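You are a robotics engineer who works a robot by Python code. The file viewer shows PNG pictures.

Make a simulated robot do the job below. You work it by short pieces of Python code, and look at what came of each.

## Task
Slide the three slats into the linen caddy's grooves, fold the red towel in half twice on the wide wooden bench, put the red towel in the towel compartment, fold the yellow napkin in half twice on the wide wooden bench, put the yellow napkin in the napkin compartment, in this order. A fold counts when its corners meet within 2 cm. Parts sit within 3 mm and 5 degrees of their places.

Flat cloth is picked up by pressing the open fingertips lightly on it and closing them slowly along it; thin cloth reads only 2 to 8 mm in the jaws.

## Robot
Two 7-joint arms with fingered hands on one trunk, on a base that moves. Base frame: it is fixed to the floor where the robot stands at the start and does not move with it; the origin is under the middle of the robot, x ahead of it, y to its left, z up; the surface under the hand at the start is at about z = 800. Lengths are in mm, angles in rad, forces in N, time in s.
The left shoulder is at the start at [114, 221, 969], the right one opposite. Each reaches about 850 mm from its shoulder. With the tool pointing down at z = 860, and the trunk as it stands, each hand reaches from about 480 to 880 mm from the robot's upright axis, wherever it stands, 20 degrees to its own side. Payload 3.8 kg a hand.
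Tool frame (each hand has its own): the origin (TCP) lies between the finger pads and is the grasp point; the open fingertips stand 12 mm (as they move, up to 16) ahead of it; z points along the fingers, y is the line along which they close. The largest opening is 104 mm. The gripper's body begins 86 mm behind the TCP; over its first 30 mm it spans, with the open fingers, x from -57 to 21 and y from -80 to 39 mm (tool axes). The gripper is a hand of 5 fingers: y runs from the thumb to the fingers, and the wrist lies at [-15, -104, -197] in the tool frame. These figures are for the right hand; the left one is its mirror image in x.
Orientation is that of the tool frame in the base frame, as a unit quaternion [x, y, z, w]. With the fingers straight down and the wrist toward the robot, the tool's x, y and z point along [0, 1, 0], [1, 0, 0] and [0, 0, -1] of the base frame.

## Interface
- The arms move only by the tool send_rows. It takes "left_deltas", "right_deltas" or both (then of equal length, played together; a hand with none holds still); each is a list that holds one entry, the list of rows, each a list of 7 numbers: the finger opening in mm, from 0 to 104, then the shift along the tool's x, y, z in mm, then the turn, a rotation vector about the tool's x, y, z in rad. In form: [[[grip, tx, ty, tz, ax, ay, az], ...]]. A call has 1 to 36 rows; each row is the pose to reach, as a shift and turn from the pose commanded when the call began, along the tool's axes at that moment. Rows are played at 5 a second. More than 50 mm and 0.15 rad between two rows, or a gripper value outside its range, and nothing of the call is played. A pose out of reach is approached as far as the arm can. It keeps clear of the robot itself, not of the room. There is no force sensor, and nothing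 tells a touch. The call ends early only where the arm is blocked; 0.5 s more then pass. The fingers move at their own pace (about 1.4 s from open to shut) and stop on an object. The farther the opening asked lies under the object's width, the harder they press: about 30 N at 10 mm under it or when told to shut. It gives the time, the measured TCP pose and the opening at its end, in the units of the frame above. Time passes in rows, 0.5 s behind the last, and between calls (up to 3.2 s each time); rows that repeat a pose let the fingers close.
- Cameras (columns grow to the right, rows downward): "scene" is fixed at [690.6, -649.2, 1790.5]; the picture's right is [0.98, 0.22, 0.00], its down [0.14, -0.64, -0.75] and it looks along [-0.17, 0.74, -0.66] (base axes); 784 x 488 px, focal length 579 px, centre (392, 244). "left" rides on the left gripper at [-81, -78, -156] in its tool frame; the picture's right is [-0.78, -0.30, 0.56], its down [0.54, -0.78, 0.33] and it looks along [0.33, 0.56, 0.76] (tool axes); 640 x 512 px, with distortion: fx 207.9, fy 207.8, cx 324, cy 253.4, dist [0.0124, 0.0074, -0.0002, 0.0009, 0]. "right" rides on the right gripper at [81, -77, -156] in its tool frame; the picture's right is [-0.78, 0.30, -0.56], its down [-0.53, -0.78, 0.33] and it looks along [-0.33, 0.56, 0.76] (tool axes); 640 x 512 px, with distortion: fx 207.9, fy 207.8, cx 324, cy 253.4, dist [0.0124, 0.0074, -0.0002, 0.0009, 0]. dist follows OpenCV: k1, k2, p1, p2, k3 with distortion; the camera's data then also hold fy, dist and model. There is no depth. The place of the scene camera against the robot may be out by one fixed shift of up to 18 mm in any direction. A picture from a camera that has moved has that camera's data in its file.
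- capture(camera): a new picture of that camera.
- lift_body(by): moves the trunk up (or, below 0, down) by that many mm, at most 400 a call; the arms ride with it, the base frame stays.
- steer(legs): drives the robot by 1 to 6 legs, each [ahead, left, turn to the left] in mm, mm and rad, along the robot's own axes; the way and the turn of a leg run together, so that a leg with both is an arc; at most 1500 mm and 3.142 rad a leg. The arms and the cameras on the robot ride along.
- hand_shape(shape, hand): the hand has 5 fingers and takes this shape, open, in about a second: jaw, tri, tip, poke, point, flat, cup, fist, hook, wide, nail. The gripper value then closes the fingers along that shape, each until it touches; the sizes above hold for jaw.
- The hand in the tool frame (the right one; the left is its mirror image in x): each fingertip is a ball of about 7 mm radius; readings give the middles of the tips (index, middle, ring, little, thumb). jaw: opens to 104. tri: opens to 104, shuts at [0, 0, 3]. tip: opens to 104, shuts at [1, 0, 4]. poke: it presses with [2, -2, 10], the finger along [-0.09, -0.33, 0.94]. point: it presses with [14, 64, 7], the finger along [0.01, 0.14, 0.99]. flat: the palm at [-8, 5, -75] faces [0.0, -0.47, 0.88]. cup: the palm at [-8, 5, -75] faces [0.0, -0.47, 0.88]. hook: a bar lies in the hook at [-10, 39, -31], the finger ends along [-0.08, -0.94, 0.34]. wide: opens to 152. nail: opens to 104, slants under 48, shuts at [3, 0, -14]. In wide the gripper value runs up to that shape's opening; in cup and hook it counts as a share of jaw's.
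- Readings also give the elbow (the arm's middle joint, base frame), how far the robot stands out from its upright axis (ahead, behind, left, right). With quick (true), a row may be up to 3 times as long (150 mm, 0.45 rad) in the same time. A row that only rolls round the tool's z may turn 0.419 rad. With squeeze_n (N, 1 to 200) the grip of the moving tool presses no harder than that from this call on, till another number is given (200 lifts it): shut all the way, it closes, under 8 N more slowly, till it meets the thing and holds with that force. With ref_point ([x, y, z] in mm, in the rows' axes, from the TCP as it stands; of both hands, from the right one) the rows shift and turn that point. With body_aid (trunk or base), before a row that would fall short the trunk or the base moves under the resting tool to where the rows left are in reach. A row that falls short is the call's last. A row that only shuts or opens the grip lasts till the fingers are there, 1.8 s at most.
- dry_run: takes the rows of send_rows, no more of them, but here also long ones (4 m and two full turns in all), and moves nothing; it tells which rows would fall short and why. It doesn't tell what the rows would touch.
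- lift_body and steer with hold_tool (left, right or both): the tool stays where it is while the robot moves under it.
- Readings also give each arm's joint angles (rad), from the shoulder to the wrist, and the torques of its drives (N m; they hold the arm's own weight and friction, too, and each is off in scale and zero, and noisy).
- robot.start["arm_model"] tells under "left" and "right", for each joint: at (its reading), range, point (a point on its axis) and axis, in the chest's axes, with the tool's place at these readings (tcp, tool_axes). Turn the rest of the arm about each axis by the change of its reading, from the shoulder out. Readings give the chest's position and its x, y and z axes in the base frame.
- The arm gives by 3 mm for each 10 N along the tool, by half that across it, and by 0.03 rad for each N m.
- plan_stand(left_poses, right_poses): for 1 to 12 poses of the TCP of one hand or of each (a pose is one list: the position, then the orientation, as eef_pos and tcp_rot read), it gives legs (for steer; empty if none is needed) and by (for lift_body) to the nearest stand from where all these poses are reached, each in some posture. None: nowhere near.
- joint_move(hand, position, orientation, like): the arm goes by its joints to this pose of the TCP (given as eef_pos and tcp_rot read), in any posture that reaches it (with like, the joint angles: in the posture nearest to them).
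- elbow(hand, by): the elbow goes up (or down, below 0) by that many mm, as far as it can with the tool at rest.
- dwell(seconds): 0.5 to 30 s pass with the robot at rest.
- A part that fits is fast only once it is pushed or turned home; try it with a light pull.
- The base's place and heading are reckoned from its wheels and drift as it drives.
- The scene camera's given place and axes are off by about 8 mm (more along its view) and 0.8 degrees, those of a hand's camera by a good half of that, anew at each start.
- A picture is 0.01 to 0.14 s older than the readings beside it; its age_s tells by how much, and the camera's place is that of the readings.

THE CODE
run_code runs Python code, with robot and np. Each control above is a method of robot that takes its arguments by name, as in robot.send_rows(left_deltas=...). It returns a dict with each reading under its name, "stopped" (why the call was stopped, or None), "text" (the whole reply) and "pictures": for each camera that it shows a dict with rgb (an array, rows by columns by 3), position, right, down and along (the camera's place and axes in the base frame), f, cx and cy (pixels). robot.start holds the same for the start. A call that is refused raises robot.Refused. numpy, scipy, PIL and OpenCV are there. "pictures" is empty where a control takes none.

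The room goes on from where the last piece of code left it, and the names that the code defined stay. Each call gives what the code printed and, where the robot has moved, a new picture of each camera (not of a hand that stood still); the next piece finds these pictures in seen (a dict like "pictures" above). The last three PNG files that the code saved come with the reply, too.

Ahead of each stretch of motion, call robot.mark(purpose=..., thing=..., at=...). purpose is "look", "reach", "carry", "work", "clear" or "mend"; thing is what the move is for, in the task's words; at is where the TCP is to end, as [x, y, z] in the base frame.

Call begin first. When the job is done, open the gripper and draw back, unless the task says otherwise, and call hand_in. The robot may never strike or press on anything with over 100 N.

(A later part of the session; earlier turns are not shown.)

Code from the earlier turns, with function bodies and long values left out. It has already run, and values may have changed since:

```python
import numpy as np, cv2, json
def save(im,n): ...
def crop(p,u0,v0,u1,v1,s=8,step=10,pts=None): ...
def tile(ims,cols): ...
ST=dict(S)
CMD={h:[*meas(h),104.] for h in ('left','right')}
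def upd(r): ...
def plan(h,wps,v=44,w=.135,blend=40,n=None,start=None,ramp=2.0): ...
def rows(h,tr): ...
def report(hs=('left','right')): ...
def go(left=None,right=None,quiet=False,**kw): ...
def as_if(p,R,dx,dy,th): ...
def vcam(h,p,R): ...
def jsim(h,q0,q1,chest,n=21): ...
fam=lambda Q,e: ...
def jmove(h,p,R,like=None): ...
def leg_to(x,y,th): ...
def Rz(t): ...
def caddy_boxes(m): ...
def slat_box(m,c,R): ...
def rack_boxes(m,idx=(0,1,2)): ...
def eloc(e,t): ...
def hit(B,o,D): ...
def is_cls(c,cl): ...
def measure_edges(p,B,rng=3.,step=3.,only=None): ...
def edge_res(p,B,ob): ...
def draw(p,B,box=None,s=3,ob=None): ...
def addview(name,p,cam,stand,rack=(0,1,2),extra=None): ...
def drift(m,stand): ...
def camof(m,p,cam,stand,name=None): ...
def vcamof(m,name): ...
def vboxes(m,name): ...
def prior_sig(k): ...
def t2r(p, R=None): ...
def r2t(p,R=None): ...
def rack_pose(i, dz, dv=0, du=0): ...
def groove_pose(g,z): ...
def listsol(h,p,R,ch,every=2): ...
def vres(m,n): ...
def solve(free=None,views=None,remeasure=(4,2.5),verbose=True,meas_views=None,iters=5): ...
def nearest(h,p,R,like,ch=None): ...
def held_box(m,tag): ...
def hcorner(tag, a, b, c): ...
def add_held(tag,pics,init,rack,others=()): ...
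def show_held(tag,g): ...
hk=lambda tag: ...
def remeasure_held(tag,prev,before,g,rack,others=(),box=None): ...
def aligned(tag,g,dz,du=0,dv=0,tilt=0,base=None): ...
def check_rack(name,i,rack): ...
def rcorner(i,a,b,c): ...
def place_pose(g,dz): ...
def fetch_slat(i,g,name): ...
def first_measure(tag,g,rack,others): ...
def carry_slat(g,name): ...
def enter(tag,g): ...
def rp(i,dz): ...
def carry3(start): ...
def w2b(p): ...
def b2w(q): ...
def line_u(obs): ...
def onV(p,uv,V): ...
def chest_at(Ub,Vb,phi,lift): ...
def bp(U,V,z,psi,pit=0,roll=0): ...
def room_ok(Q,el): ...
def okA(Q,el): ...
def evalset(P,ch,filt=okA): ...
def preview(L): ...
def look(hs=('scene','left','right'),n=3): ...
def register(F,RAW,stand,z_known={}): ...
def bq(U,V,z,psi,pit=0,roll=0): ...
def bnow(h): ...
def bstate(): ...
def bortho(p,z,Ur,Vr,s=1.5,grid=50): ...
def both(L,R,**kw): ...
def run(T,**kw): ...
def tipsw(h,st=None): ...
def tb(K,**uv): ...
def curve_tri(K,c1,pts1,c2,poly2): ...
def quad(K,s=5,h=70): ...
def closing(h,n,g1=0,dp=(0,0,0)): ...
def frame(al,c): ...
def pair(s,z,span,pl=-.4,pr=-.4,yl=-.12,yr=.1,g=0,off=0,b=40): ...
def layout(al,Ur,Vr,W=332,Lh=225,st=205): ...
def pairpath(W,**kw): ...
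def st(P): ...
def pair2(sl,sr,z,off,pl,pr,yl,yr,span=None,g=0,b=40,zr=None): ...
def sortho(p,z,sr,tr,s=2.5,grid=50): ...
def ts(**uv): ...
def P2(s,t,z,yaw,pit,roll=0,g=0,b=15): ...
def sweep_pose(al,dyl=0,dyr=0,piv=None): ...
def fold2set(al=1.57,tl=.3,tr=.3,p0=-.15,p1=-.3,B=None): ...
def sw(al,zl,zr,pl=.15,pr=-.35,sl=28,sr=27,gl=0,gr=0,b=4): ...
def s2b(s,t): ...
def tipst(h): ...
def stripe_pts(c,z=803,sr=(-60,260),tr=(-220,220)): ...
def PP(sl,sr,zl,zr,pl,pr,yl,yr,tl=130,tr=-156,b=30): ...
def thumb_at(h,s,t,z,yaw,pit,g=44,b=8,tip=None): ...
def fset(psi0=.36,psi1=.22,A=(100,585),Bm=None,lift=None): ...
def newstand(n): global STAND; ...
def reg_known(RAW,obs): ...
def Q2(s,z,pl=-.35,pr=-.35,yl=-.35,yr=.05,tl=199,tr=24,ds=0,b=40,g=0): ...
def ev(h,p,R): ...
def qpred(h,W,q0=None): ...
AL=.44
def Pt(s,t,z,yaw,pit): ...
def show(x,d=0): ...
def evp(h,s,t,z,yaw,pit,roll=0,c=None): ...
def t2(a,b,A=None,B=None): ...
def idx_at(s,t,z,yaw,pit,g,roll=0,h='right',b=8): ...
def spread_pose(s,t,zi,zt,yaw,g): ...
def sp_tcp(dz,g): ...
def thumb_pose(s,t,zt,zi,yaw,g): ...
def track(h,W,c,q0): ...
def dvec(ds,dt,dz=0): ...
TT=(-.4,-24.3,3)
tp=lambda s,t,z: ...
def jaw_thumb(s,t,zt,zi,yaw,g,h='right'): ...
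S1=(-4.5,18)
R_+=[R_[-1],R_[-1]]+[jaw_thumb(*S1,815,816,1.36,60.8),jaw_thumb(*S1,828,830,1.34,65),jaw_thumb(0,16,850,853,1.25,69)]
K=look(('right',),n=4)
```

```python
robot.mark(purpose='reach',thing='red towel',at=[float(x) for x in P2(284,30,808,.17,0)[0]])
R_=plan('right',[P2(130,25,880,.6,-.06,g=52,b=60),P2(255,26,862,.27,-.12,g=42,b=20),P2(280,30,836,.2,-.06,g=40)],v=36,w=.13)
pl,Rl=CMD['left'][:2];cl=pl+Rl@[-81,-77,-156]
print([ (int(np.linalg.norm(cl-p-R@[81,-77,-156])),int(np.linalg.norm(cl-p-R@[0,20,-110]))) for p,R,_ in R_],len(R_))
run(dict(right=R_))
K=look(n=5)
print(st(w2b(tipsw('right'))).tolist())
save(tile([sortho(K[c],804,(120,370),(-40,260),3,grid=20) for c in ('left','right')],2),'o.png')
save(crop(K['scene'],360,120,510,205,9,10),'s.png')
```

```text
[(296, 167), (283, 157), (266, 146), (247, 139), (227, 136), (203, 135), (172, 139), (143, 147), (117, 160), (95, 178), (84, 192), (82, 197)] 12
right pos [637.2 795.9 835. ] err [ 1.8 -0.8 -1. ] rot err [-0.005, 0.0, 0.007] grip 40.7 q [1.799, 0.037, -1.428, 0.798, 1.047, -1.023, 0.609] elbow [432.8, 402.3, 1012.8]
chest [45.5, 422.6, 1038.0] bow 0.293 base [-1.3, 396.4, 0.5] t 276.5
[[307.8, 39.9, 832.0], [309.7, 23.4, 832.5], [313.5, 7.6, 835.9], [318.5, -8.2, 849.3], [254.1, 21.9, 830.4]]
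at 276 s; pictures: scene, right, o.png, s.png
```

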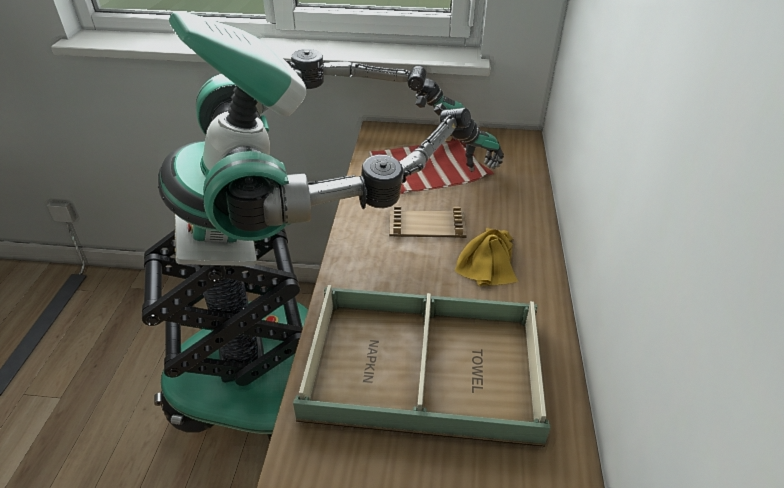

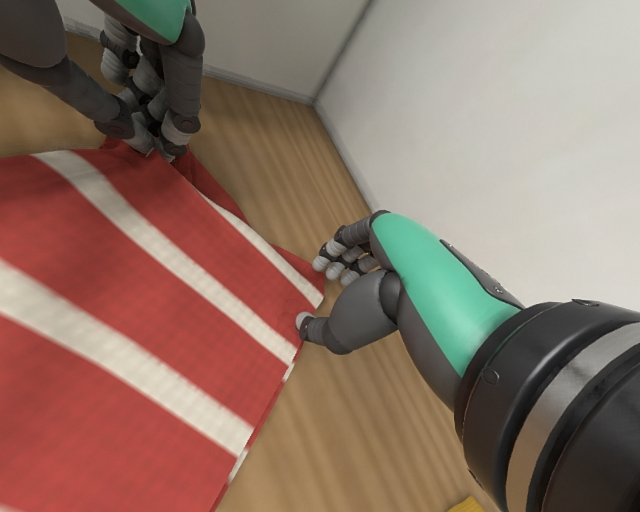

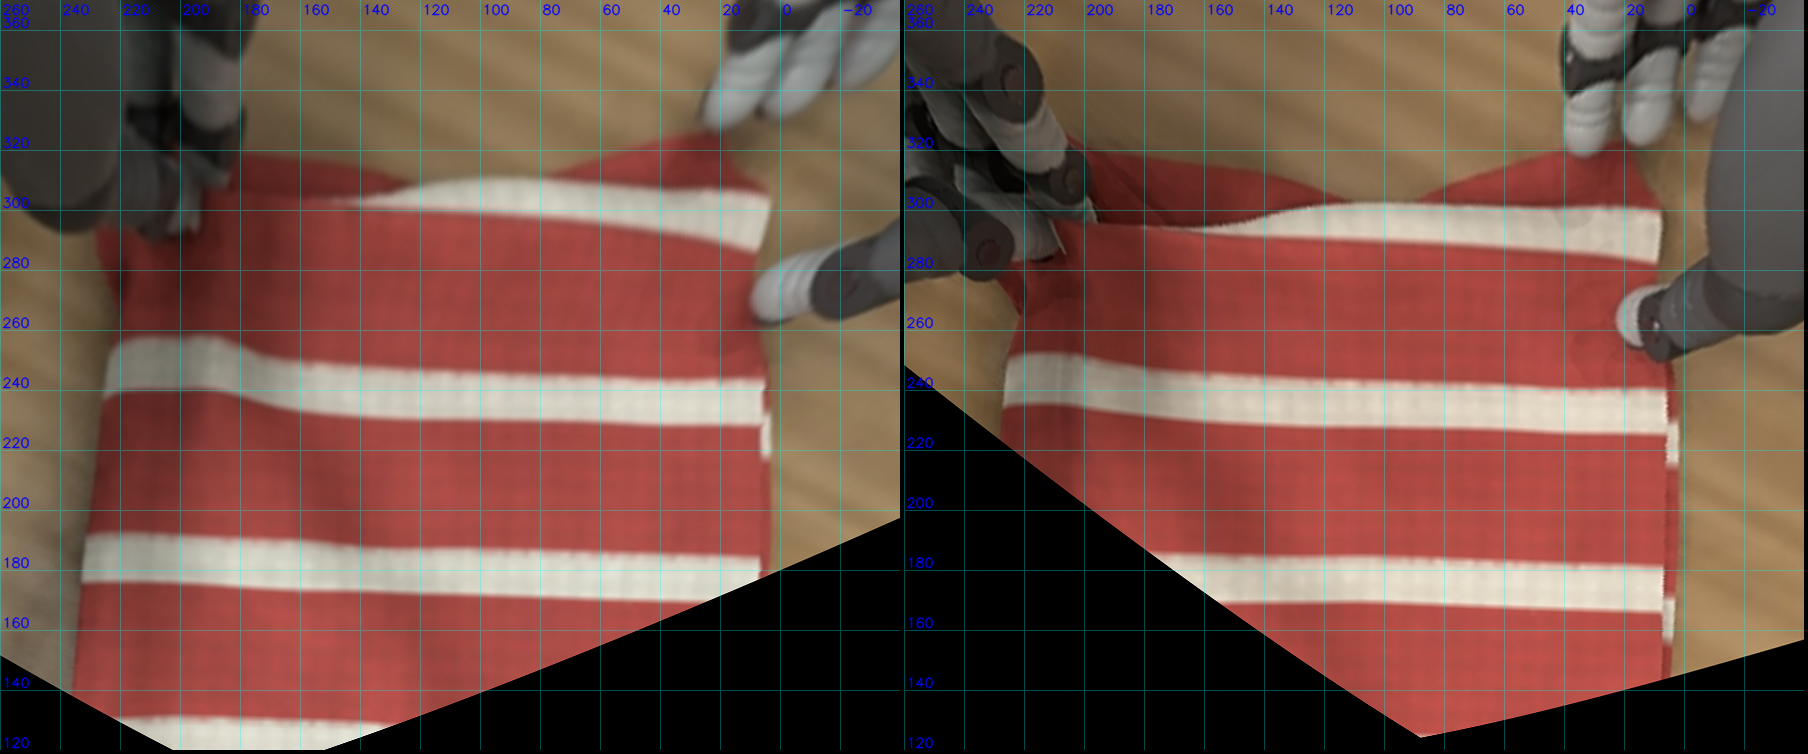

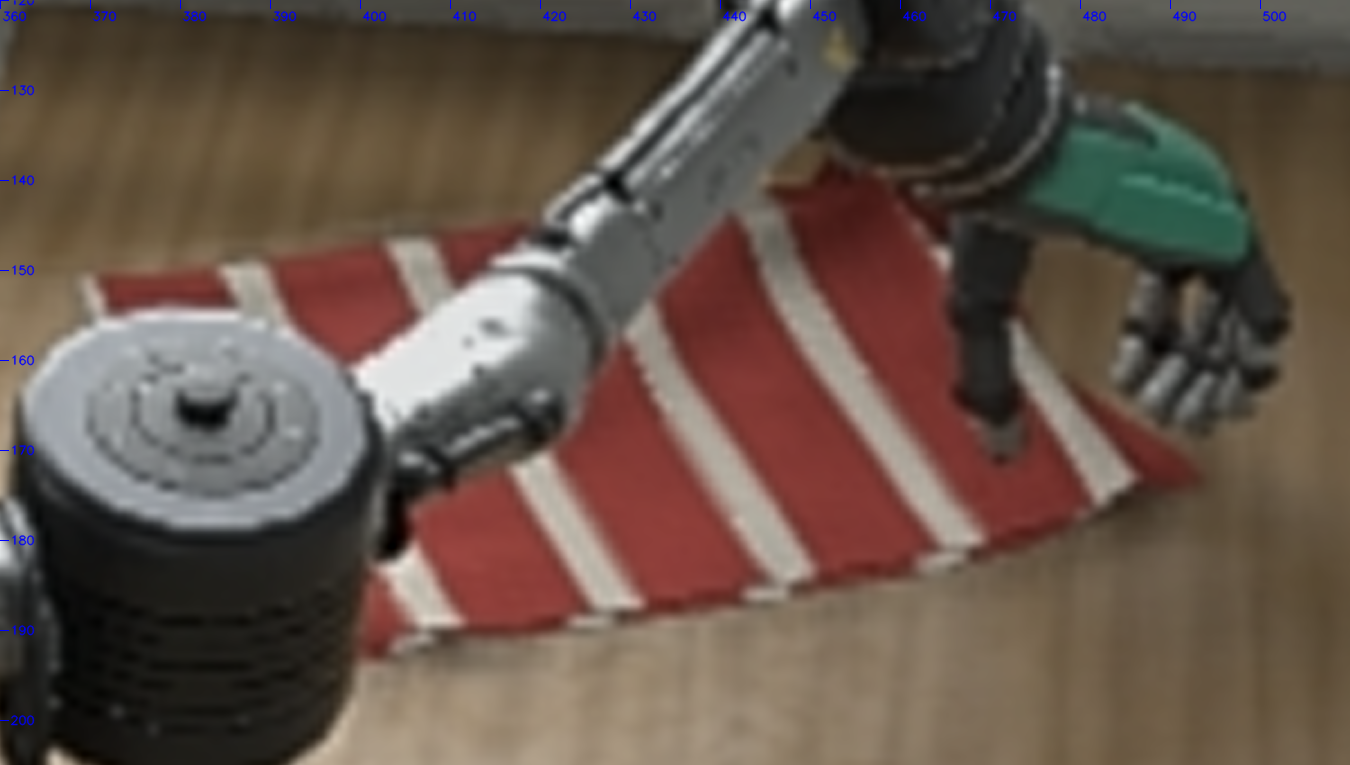

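```python
GR=P2(280.5,34,808,.17,-.01,g=40)
R_=plan('right',[GR],n=4,ramp=1.2)
go(right=R_+R_[-1:]);print(st(w2b(tipsw('right'))).tolist())
K=look(('left','right'),n=2)
save(tile([crop(K['right'],260,220,380,370,6,10),crop(K['left'],380,70,540,200,6,10)],2),'l.png')
R_=closing('right',9,0,dvec(-22,-3.5,0));p,R,_=R_[-1]
R_+=[(p+dvec(-3,-.5,0),R,0),(p+dvec(-5,-1,1),R,0)]
go(right=R_)
print(ST['right_fingertips'],st(w2b(tipsw('right'))).tolist())
K=look(n=4)
quad(K)
save(crop(K['scene'],360,120,510,205,9,10),'s.png')
```

```text
right pos [635.5 799.  812.8] err [ 1.7 -1.4  4.8] rot err [-0.003, -0.003, 0.005] grip 41.3 q [1.777, -0.049, -1.421, 0.653, 1.054, -1.025, 0.574] elbow [416.9, 425.0, 1003.5]
chest [44.3, 420.8, 1039.3] bow 0.292 base [-1.3, 396.4, 0.5] t 277.8
[[307.3, 43.1, 809.6], [309.6, 26.0, 809.0], [312.9, 10.1, 812.5], [318.0, -5.8, 825.8], [254.0, 26.5, 809.5]]
right pos [613.2 783.8 813.4] err [0.2 1.2 4.4] rot err [0.005, -0.011, 0.005] grip 7.5 q [1.777, 0.101, -1.473, 0.951, 1.019, -1.073, 0.74] elbow [440.6, 388.5, 1000.9]
chest [44.7, 421.9, 1038.4] bow 0.292 base [-1.3, 396.4, 0.5] t 280.5
[[5.7, 14.8, 4.5], [-10.6, 10.1, 3.4], [-26.8, 6.4, -0.2], [-43.4, 8.7, -11.8], [4.5, 0.9, -1.4]] [[268.0, 38.6, 809.2], [266.2, 21.7, 810.3], [265.3, 5.1, 813.8], [270.2, -10.9, 825.5], [254.4, 35.0, 814.8]]
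at 281 s; pictures: scene, right, l.png, t.png, s.png
```

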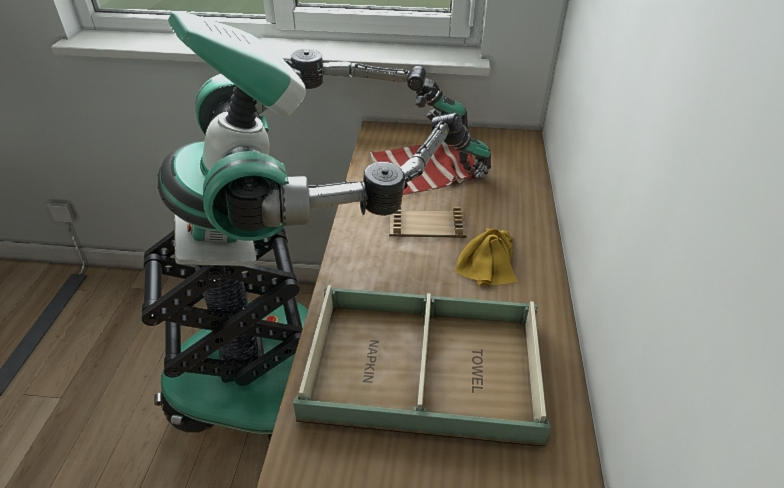

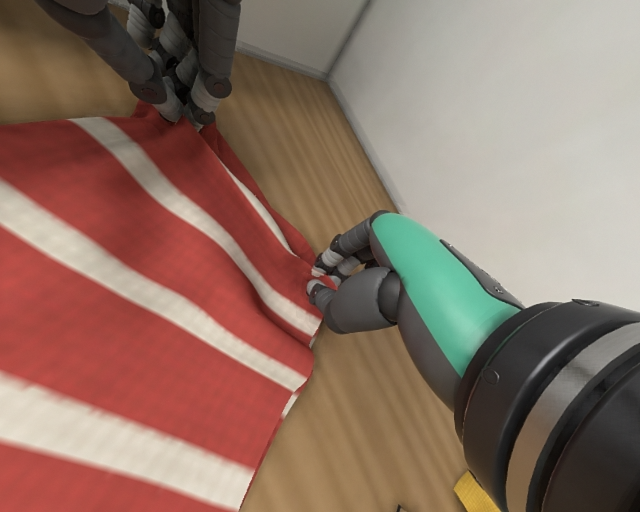

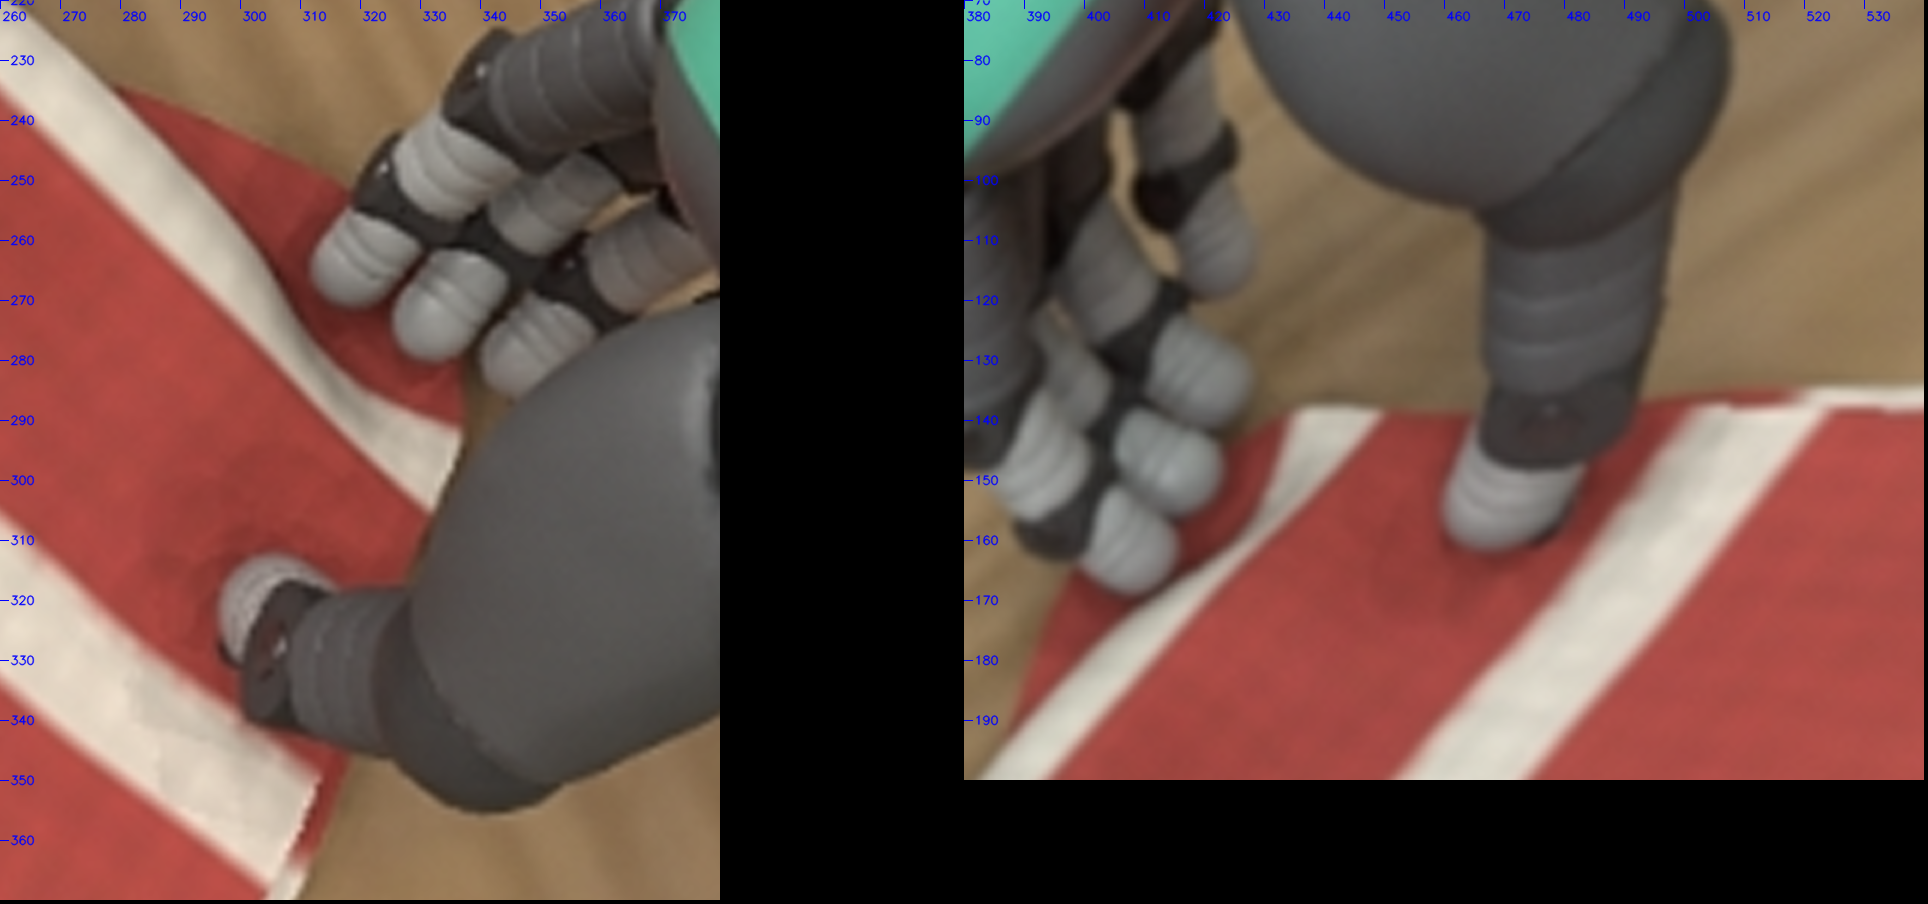

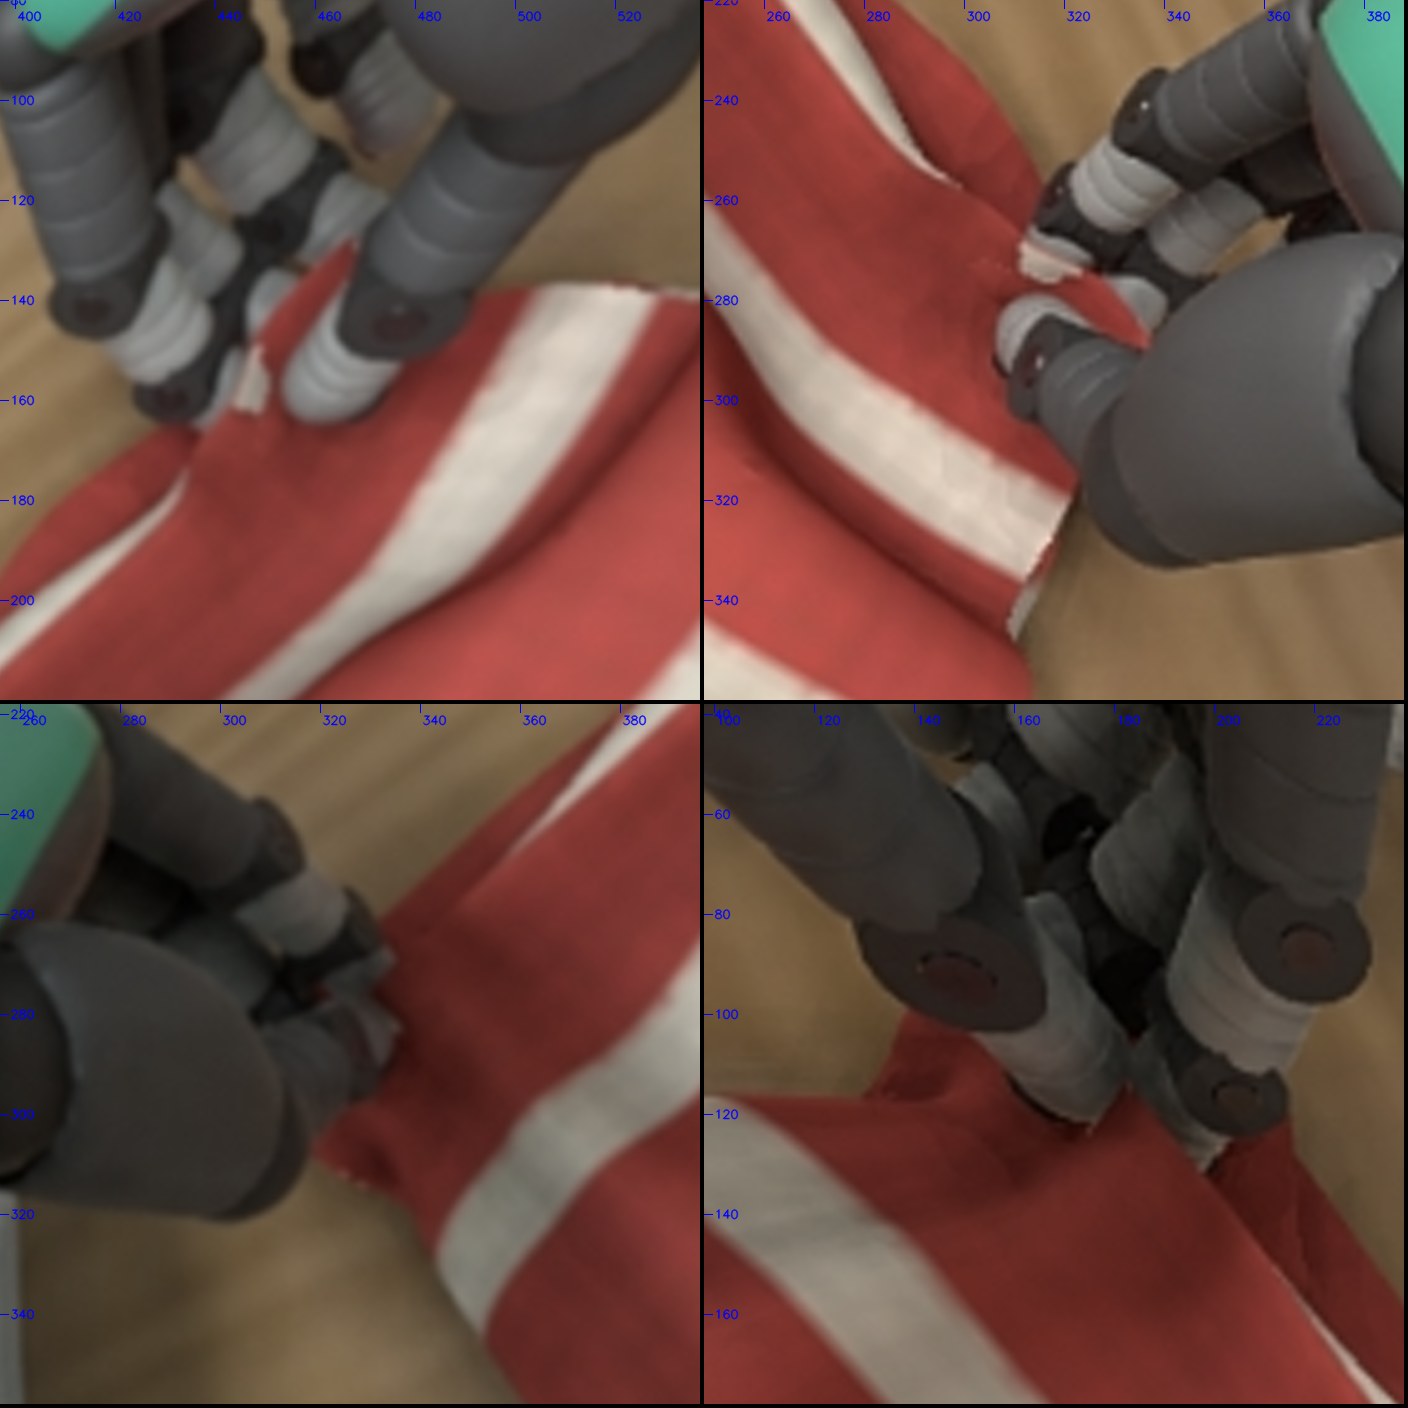

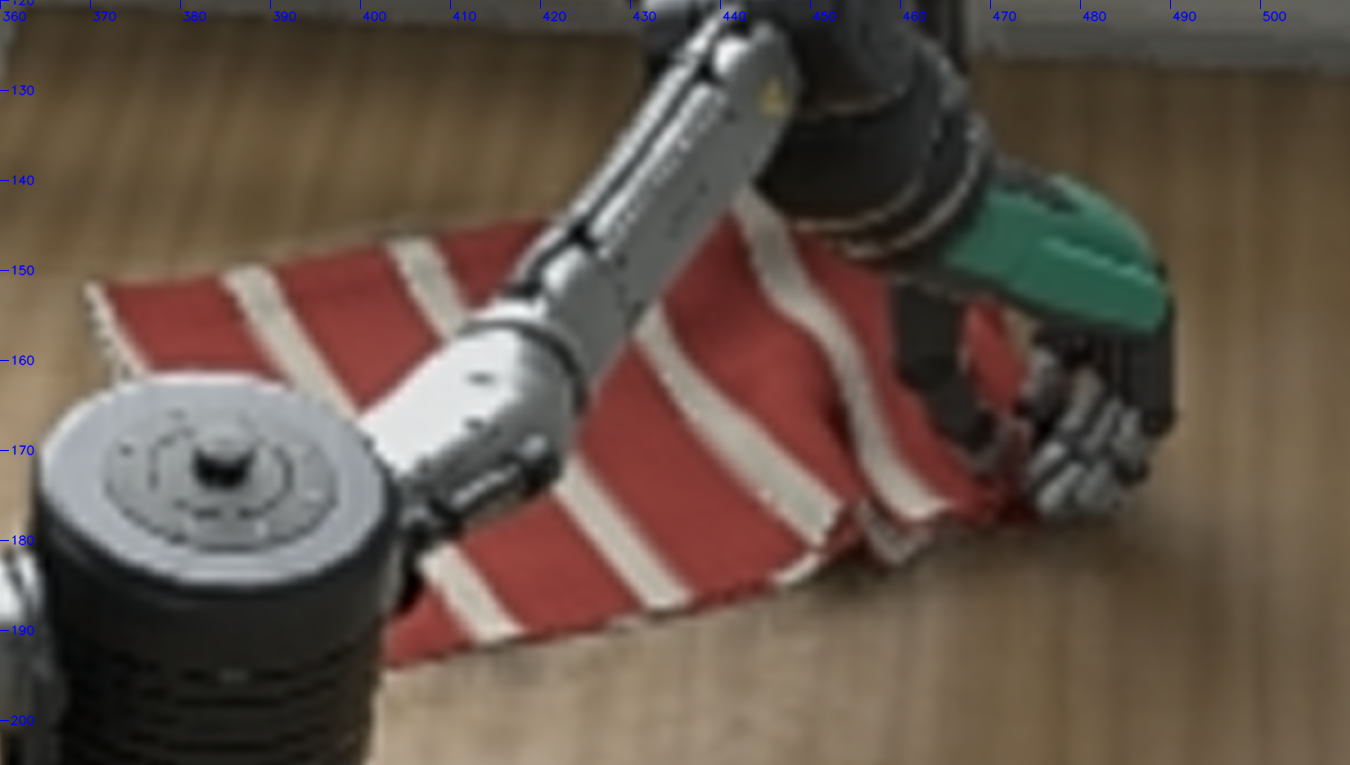

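```python
robot.mark(purpose='work',thing='red towel',at=[float(x) for x in P2(62,38,826,.2,-.45)[0]])
T=pairpath([(P2(262,203,858,-.45,-.2),P2(262,30,858,.22,-.2))],v=13,w=.06)
print([int(np.linalg.norm(a[0]+a[1]@[-81,-77,-156]-b[0]-b[1]@[81,-77,-156])) for a,b in zip(T['left'],T['right'])])
run(T);print(ST['right_fingertips'],w2b(r2t(np.array(ST['left_elbow']))))
K=look(n=8)
quad(K)
im=crop(K['scene'],360,120,510,205,9,10).astype(float);save((255*(im/255)**.75).astype(np.uint8),'s.png')
```

```text
[76, 79, 82, 86, 90, 91]
left pos [534.1 936.4 856.6] err [ 3.   0.6 -1.4] rot err [-0.001, 0.001, -0.0] grip 0.3 q [1.925, 0.85, -1.656, 1.368, 1.504, -0.702, 0.155] elbow [65.3, 913.6, 1039.5]
right pos [622.1 787.  856.8] err [ 2.1 -0.4 -1.2] rot err [-0.002, -0.001, 0.003] grip 1.3 q [1.799, 0.216, -1.463, 1.155, 0.887, -0.997, 0.836] elbow [455.7, 359.6, 1014.6]
chest [45.6, 421.9, 1040.0] bow 0.292 base [-1.3, 396.4, 0.5] t 282.2
[[7.0, 14.8, 5.9], [-10.1, 4.4, 1.8], [-27.0, 3.2, 1.3], [-43.7, 3.9, -11.7], [6.3, 1.8, -0.4]] [-169.98  899.19 1039.5 ]
at 282 s; pictures: scene, right, left, t.png, s.png
```

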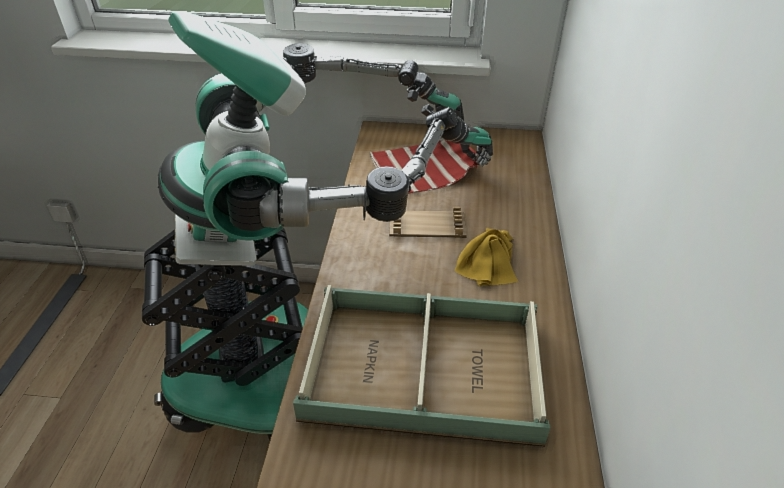

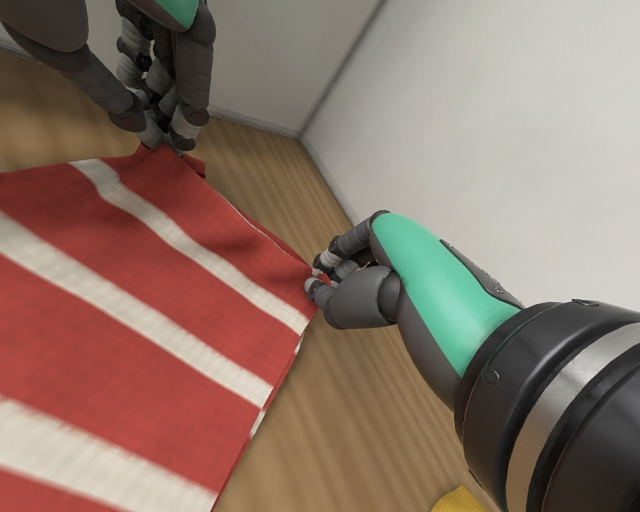

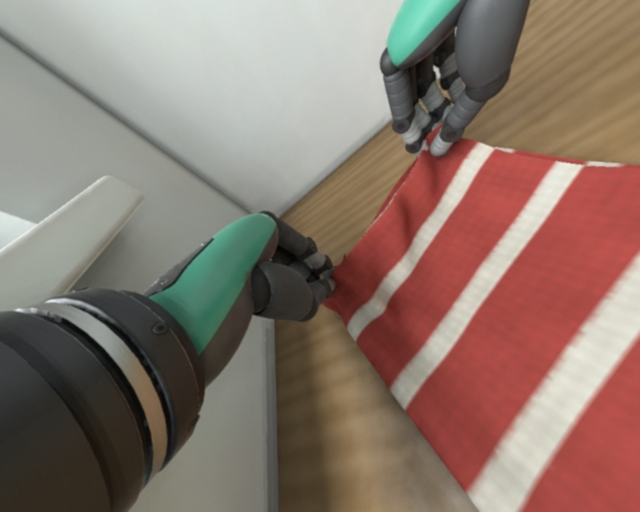

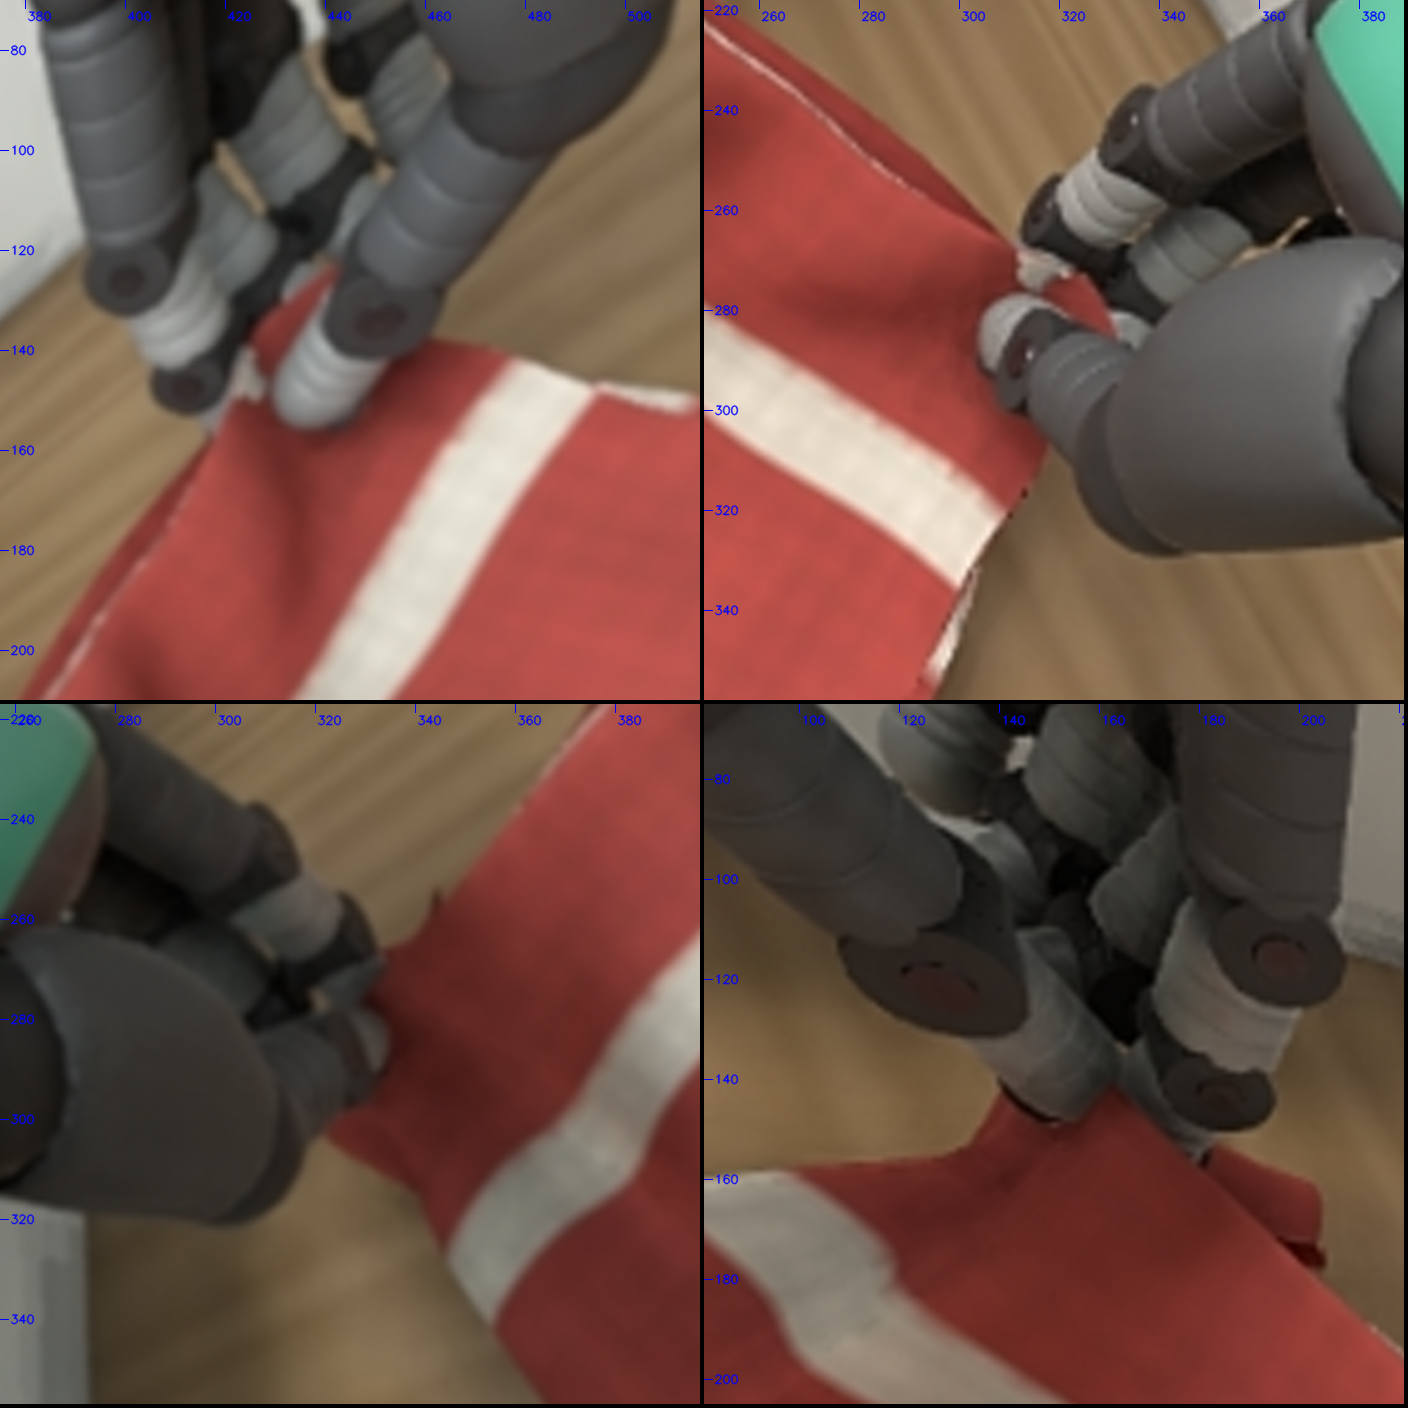

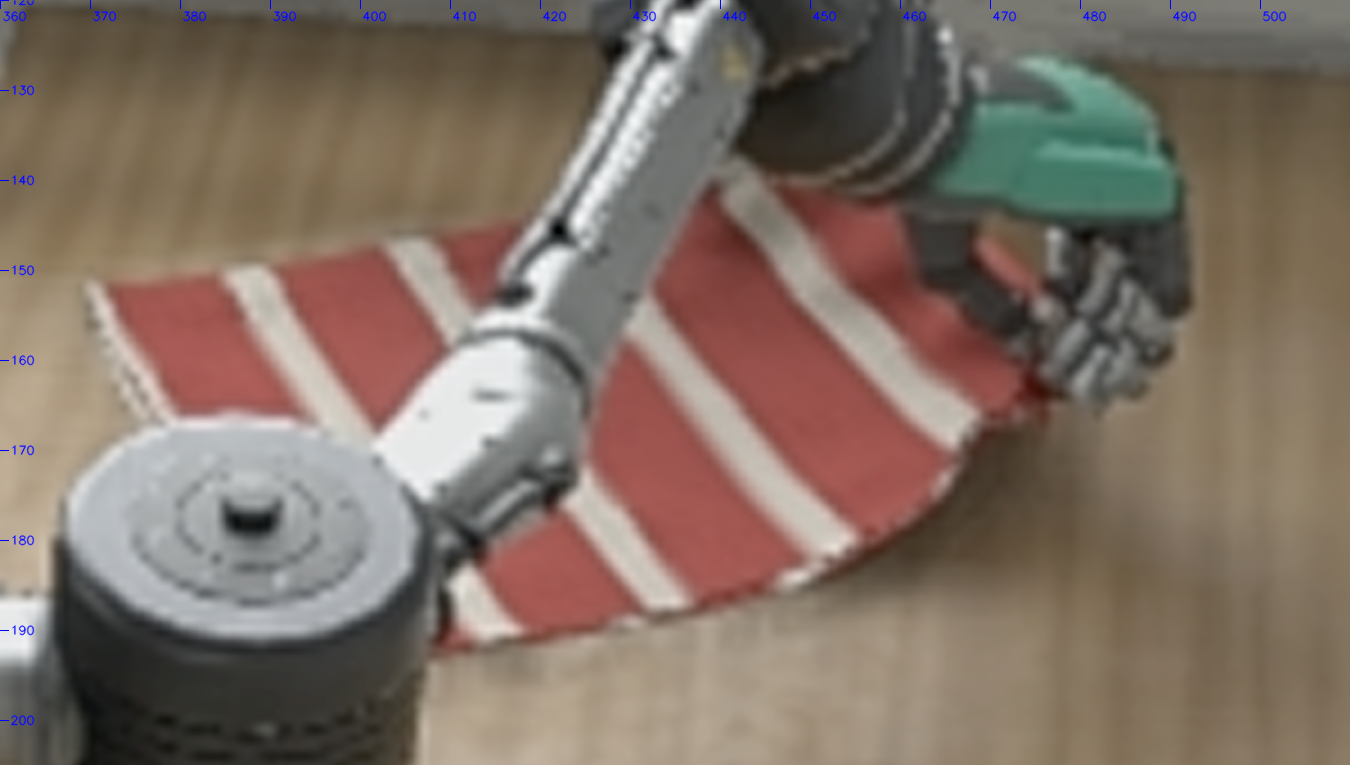

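```python
for lf in (120,140,160):
    c=chest_at(-290,388,.4,lf)
    print(lf,track('left',[Pt(262,203,858,-.45,-.2),Pt(170,207,900,-.5,-.3),Pt(62,212,826,-.55,-.4)],c,ST['left_joint angles']),'\n   ',track('right',[Pt(262,30,858,.22,-.2)],c,ST['right_joint angles']))
```

```text
120 [(0.9, 1.09, 0.7, [-168, 859, 1090]), (0.83, 1.68, 1.08, [-270, 901, 1106]), (0.47, 2.04, 1.36, [-363, 901, 1074])] 
    [(0.44, 0.78, 0.04, [106, 335, 1070])]
140 [(0.92, 0.98, 0.64, [-164, 845, 1099]), (0.88, 1.62, 1.04, [-268, 894, 1122]), (0.55, 1.97, 1.31, [-359, 897, 1087])] 
    [(0.36, 0.62, -0.04, [84, 350, 1082])]
160 [(0.82, 0.85, 0.57, [-160, 827, 1107]), (0.97, 1.55, 1.0, [-269, 886, 1119]), (0.63, 1.89, 1.23, [-364, 886, 1081])] 
    [(0.19, 0.29, -0.21, [45, 386, 1098])]
at 282 s; pictures: none, as the robot has not moved
```

```python
r=upd(robot.lift_body(by=85,hold_tool='both'));print(r['stopped']);report()
print(w2b(r2t(np.array(ST['left_elbow']))),w2b(r2t(np.array(ST['right_elbow']))))
K=look(n=12)
im=crop(K['scene'],360,120,510,205,9,10).astype(float);save((255*(im/255)**.75).astype(np.uint8),'s.png')
save(tile([sortho(K[c],804,(-40,340),(-40,280),1.9) for c in ('scene','left','right')],3),'o.png')
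```

```text
None
left pos [532.6 936.7 855.5] err [ 1.5  0.9 -2.5] rot err [-0.002, 0.003, -0.001] grip 0.3 q [1.644, 0.691, -1.71, 1.096, 1.614, -0.517, -0.019] elbow [74.7, 875.3, 1100.5]
right pos [620.8 787.  855.3] err [ 0.8 -0.4 -2.7] rot err [-0.001, 0.001, 0.003] grip 0.7 q [1.56, 0.075, -1.564, 0.833, 0.885, -0.752, 0.782] elbow [402.8, 377.1, 1071.8]
chest [14.8, 404.8, 1130.2] bow 0.167 base [-1.3, 396.4, 0.5] t 284.3
[-164.45  860.14 1100.5 ] [ 112.29  331.68 1071.8 ]
at 284 s; pictures: scene, s.png, o.png
```

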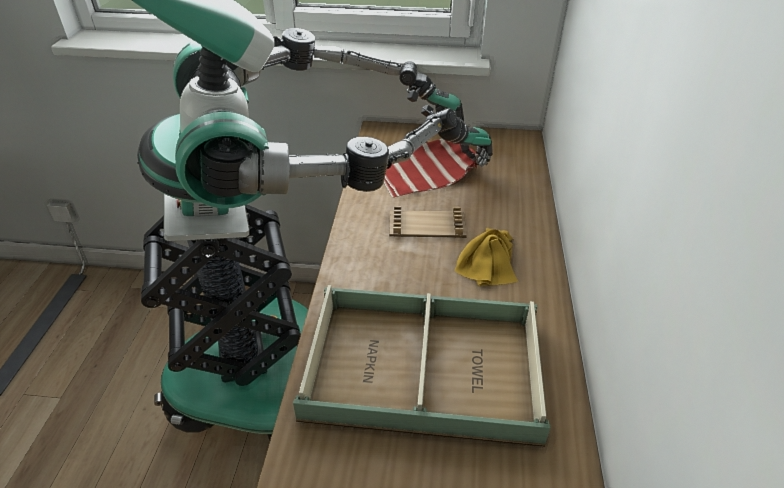

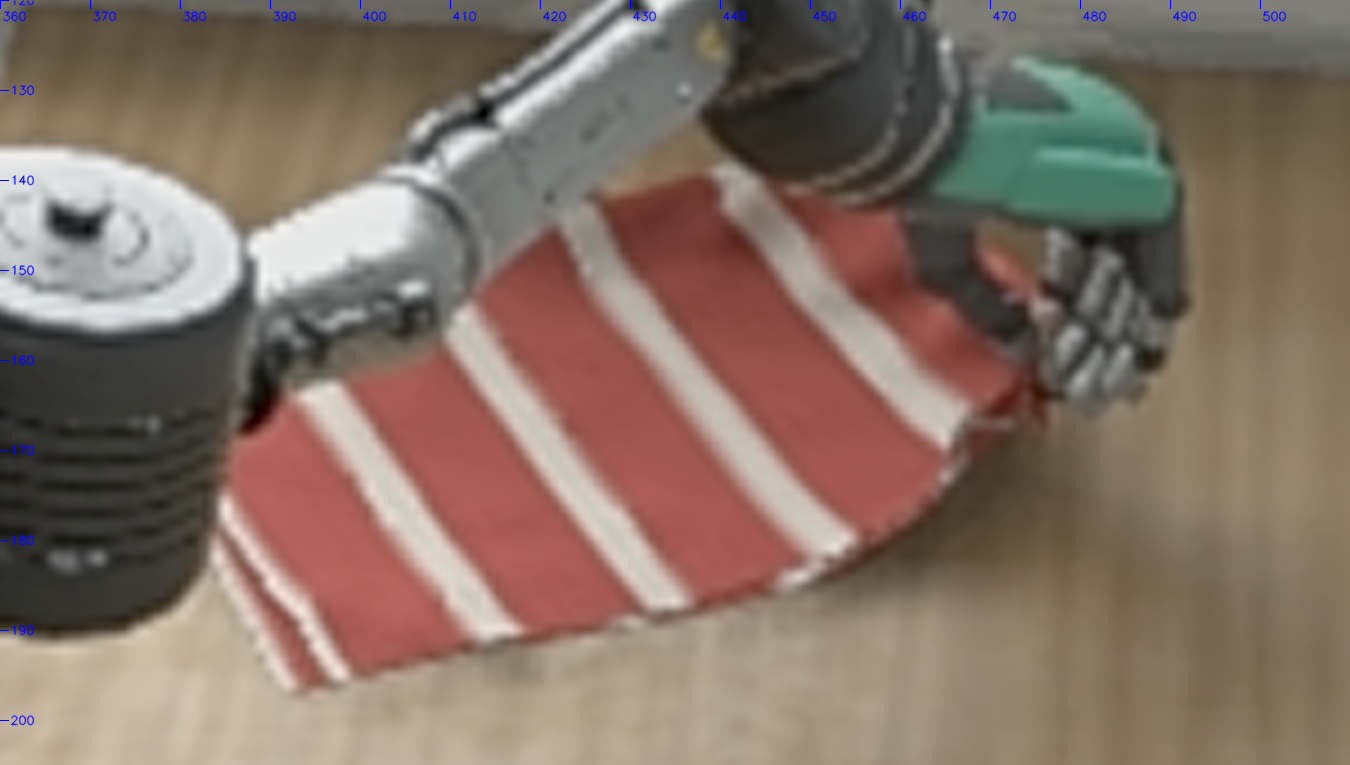

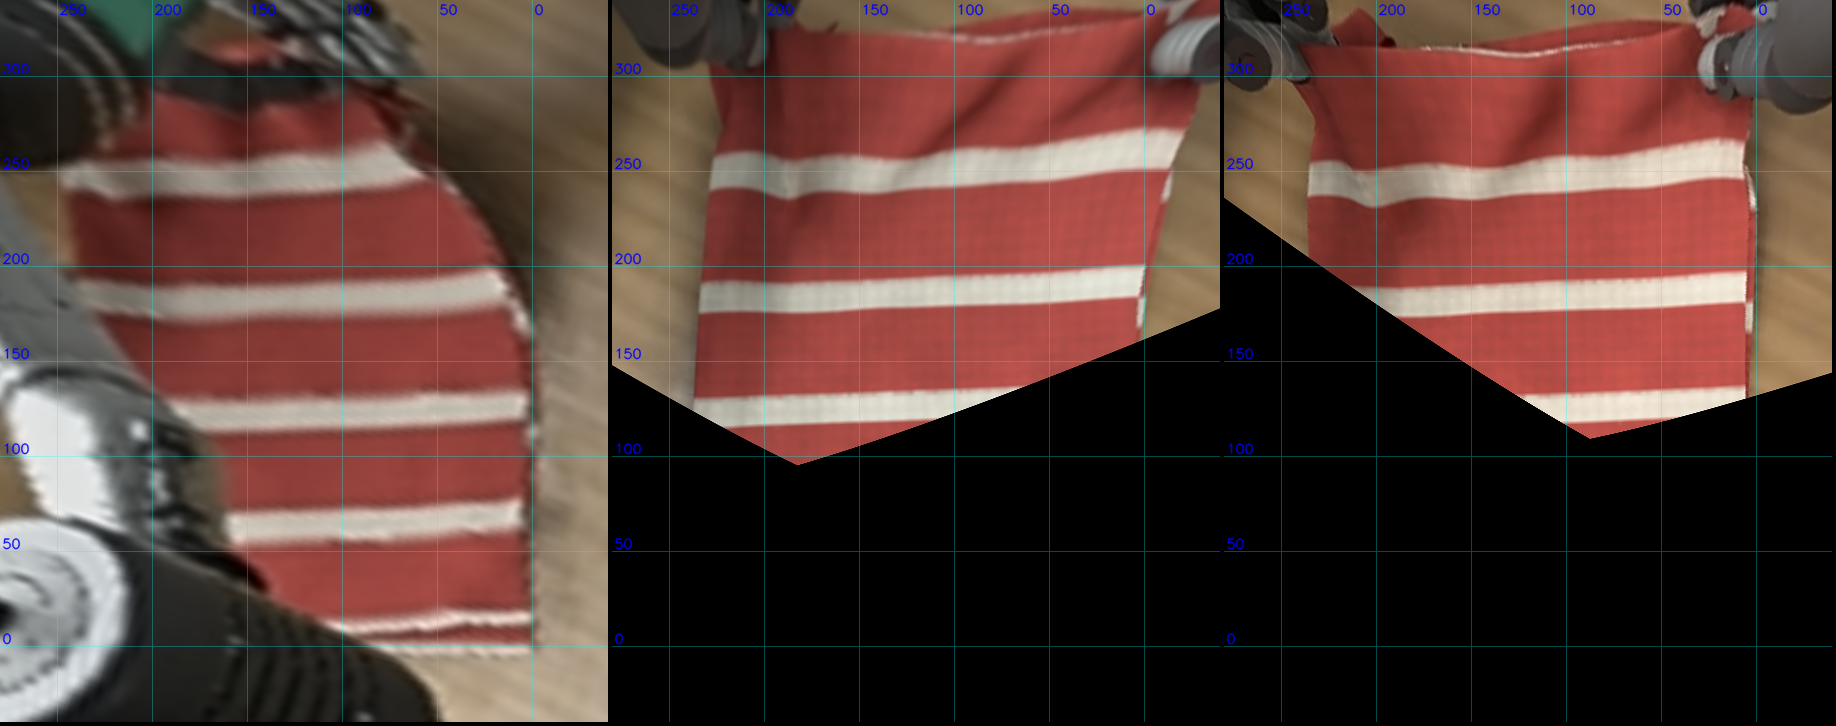

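```python
WL=[Pt(40,208,810,-.42,-.02),Pt(90,207,870,-.45,-.05),Pt(165,206,900,-.45,-.1),Pt(268,203,826,-.45,-.15)]
WR=[Pt(44,30,810,.17,-.02),Pt(90,30,870,.2,-.05),Pt(165,30,900,.2,-.1),Pt(272,32,826,.22,-.15)]
qL=ST['left_joint angles'];qR=ST['right_joint angles']
for U,V,phi,lf in ((-290,388,.4,130),(-290,388,.4,160),(-290,388,.48,130),(-275,370,.46,140),(-260,360,.45,160),(-250,360,.45,180),(-260,375,.5,160)):
    c=chest_at(U,V,phi,lf);print('--',U,V,phi,lf)
    print(' L',track('left',WL[::-1],c,qL)[::-1])
    print(' R',track('right',WR[::-1],c,qR)[::-1])
```

```text
-- -290 388 0.4 130
 L [(0.51, 2.0, 1.21, [-316, 902, 1092]), (0.65, 1.87, 1.14, [-291, 902, 1115]), (0.9, 1.57, 0.97, [-242, 891, 1122]), (0.85, 0.88, 0.58, [-146, 835, 1084])]
 R [(0.77, 1.74, 0.4, [127, 229, 1062]), (0.79, 1.64, 0.39, [131, 237, 1089]), (0.68, 1.34, 0.28, [127, 268, 1096]), None]
-- -290 388 0.4 160
 L [(0.62, 1.89, 1.13, [-309, 894, 1121]), (0.74, 1.77, 1.08, [-290, 892, 1129]), (0.96, 1.48, 0.91, [-241, 879, 1136]), (0.59, 0.62, 0.44, [-135, 799, 1090])]
 R [(0.76, 1.64, 0.36, [113, 236, 1100]), (0.75, 1.54, 0.35, [117, 242, 1127]), (0.63, 1.23, 0.23, [110, 275, 1129]), None]
-- -290 388 0.48 130
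 L [(0.58, 1.93, 1.08, [-317, 897, 1094]), (0.72, 1.79, 1.0, [-292, 895, 1118]), (0.89, 1.48, 0.83, [-243, 881, 1123]), (0.66, 0.7, 0.39, [-142, 810, 1075])]
 R [(0.69, 1.82, 0.5, [146, 236, 1083]), (0.79, 1.72, 0.5, [148, 239, 1107]), (0.81, 1.44, 0.41, [145, 266, 1111]), (0.45, 0.64, 0.05, [104, 361, 1067])]
-- -275 370 0.46 140
 L [(0.58, 1.93, 1.15, [-319, 879, 1105]), (0.72, 1.8, 1.08, [-296, 878, 1111]), (0.98, 1.49, 0.9, [-244, 867, 1119]), (0.67, 0.71, 0.46, [-138, 799, 1079])]
 R [(0.78, 1.74, 0.41, [146, 233, 1072]), (0.8, 1.65, 0.4, [151, 238, 1099]), (0.71, 1.36, 0.3, [146, 266, 1105]), (0.24, 0.34, -0.16, [77, 383, 1074])]
-- -260 360 0.45 160
 L [(0.62, 1.89, 1.18, [-319, 864, 1116]), (0.74, 1.77, 1.11, [-296, 864, 1125]), (0.99, 1.47, 0.93, [-243, 855, 1134]), (0.59, 0.63, 0.45, [-129, 781, 1090])]
 R [(0.73, 1.65, 0.33, [145, 237, 1087]), (0.72, 1.58, 0.32, [151, 241, 1116]), (0.63, 1.29, 0.23, [144, 267, 1120]), None]
-- -250 360 0.45 180
 L [(0.67, 1.84, 1.16, [-315, 858, 1129]), (0.78, 1.74, 1.1, [-293, 859, 1141]), (0.97, 1.44, 0.92, [-240, 849, 1149]), (0.46, 0.49, 0.39, [-118, 761, 1100])]
 R [(0.71, 1.6, 0.3, [138, 235, 1087]), (0.7, 1.53, 0.3, [146, 240, 1116]), (0.61, 1.25, 0.21, [141, 269, 1135]), None]
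-- -260 375 0.5 160
 L [(0.63, 1.88, 1.08, [-313, 876, 1124]), (0.75, 1.76, 1.02, [-293, 875, 1133]), (0.92, 1.46, 0.84, [-242, 863, 1139]), (0.55, 0.58, 0.36, [-130, 782, 1089])]
 R [(0.76, 1.75, 0.45, [155, 236, 1076]), (0.81, 1.68, 0.45, [161, 239, 1102]), (0.77, 1.42, 0.36, [160, 265, 1122]), (0.38, 0.54, -0.02, [106, 364, 1086])]
at 284 s; pictures: none, as the robot has not moved
```

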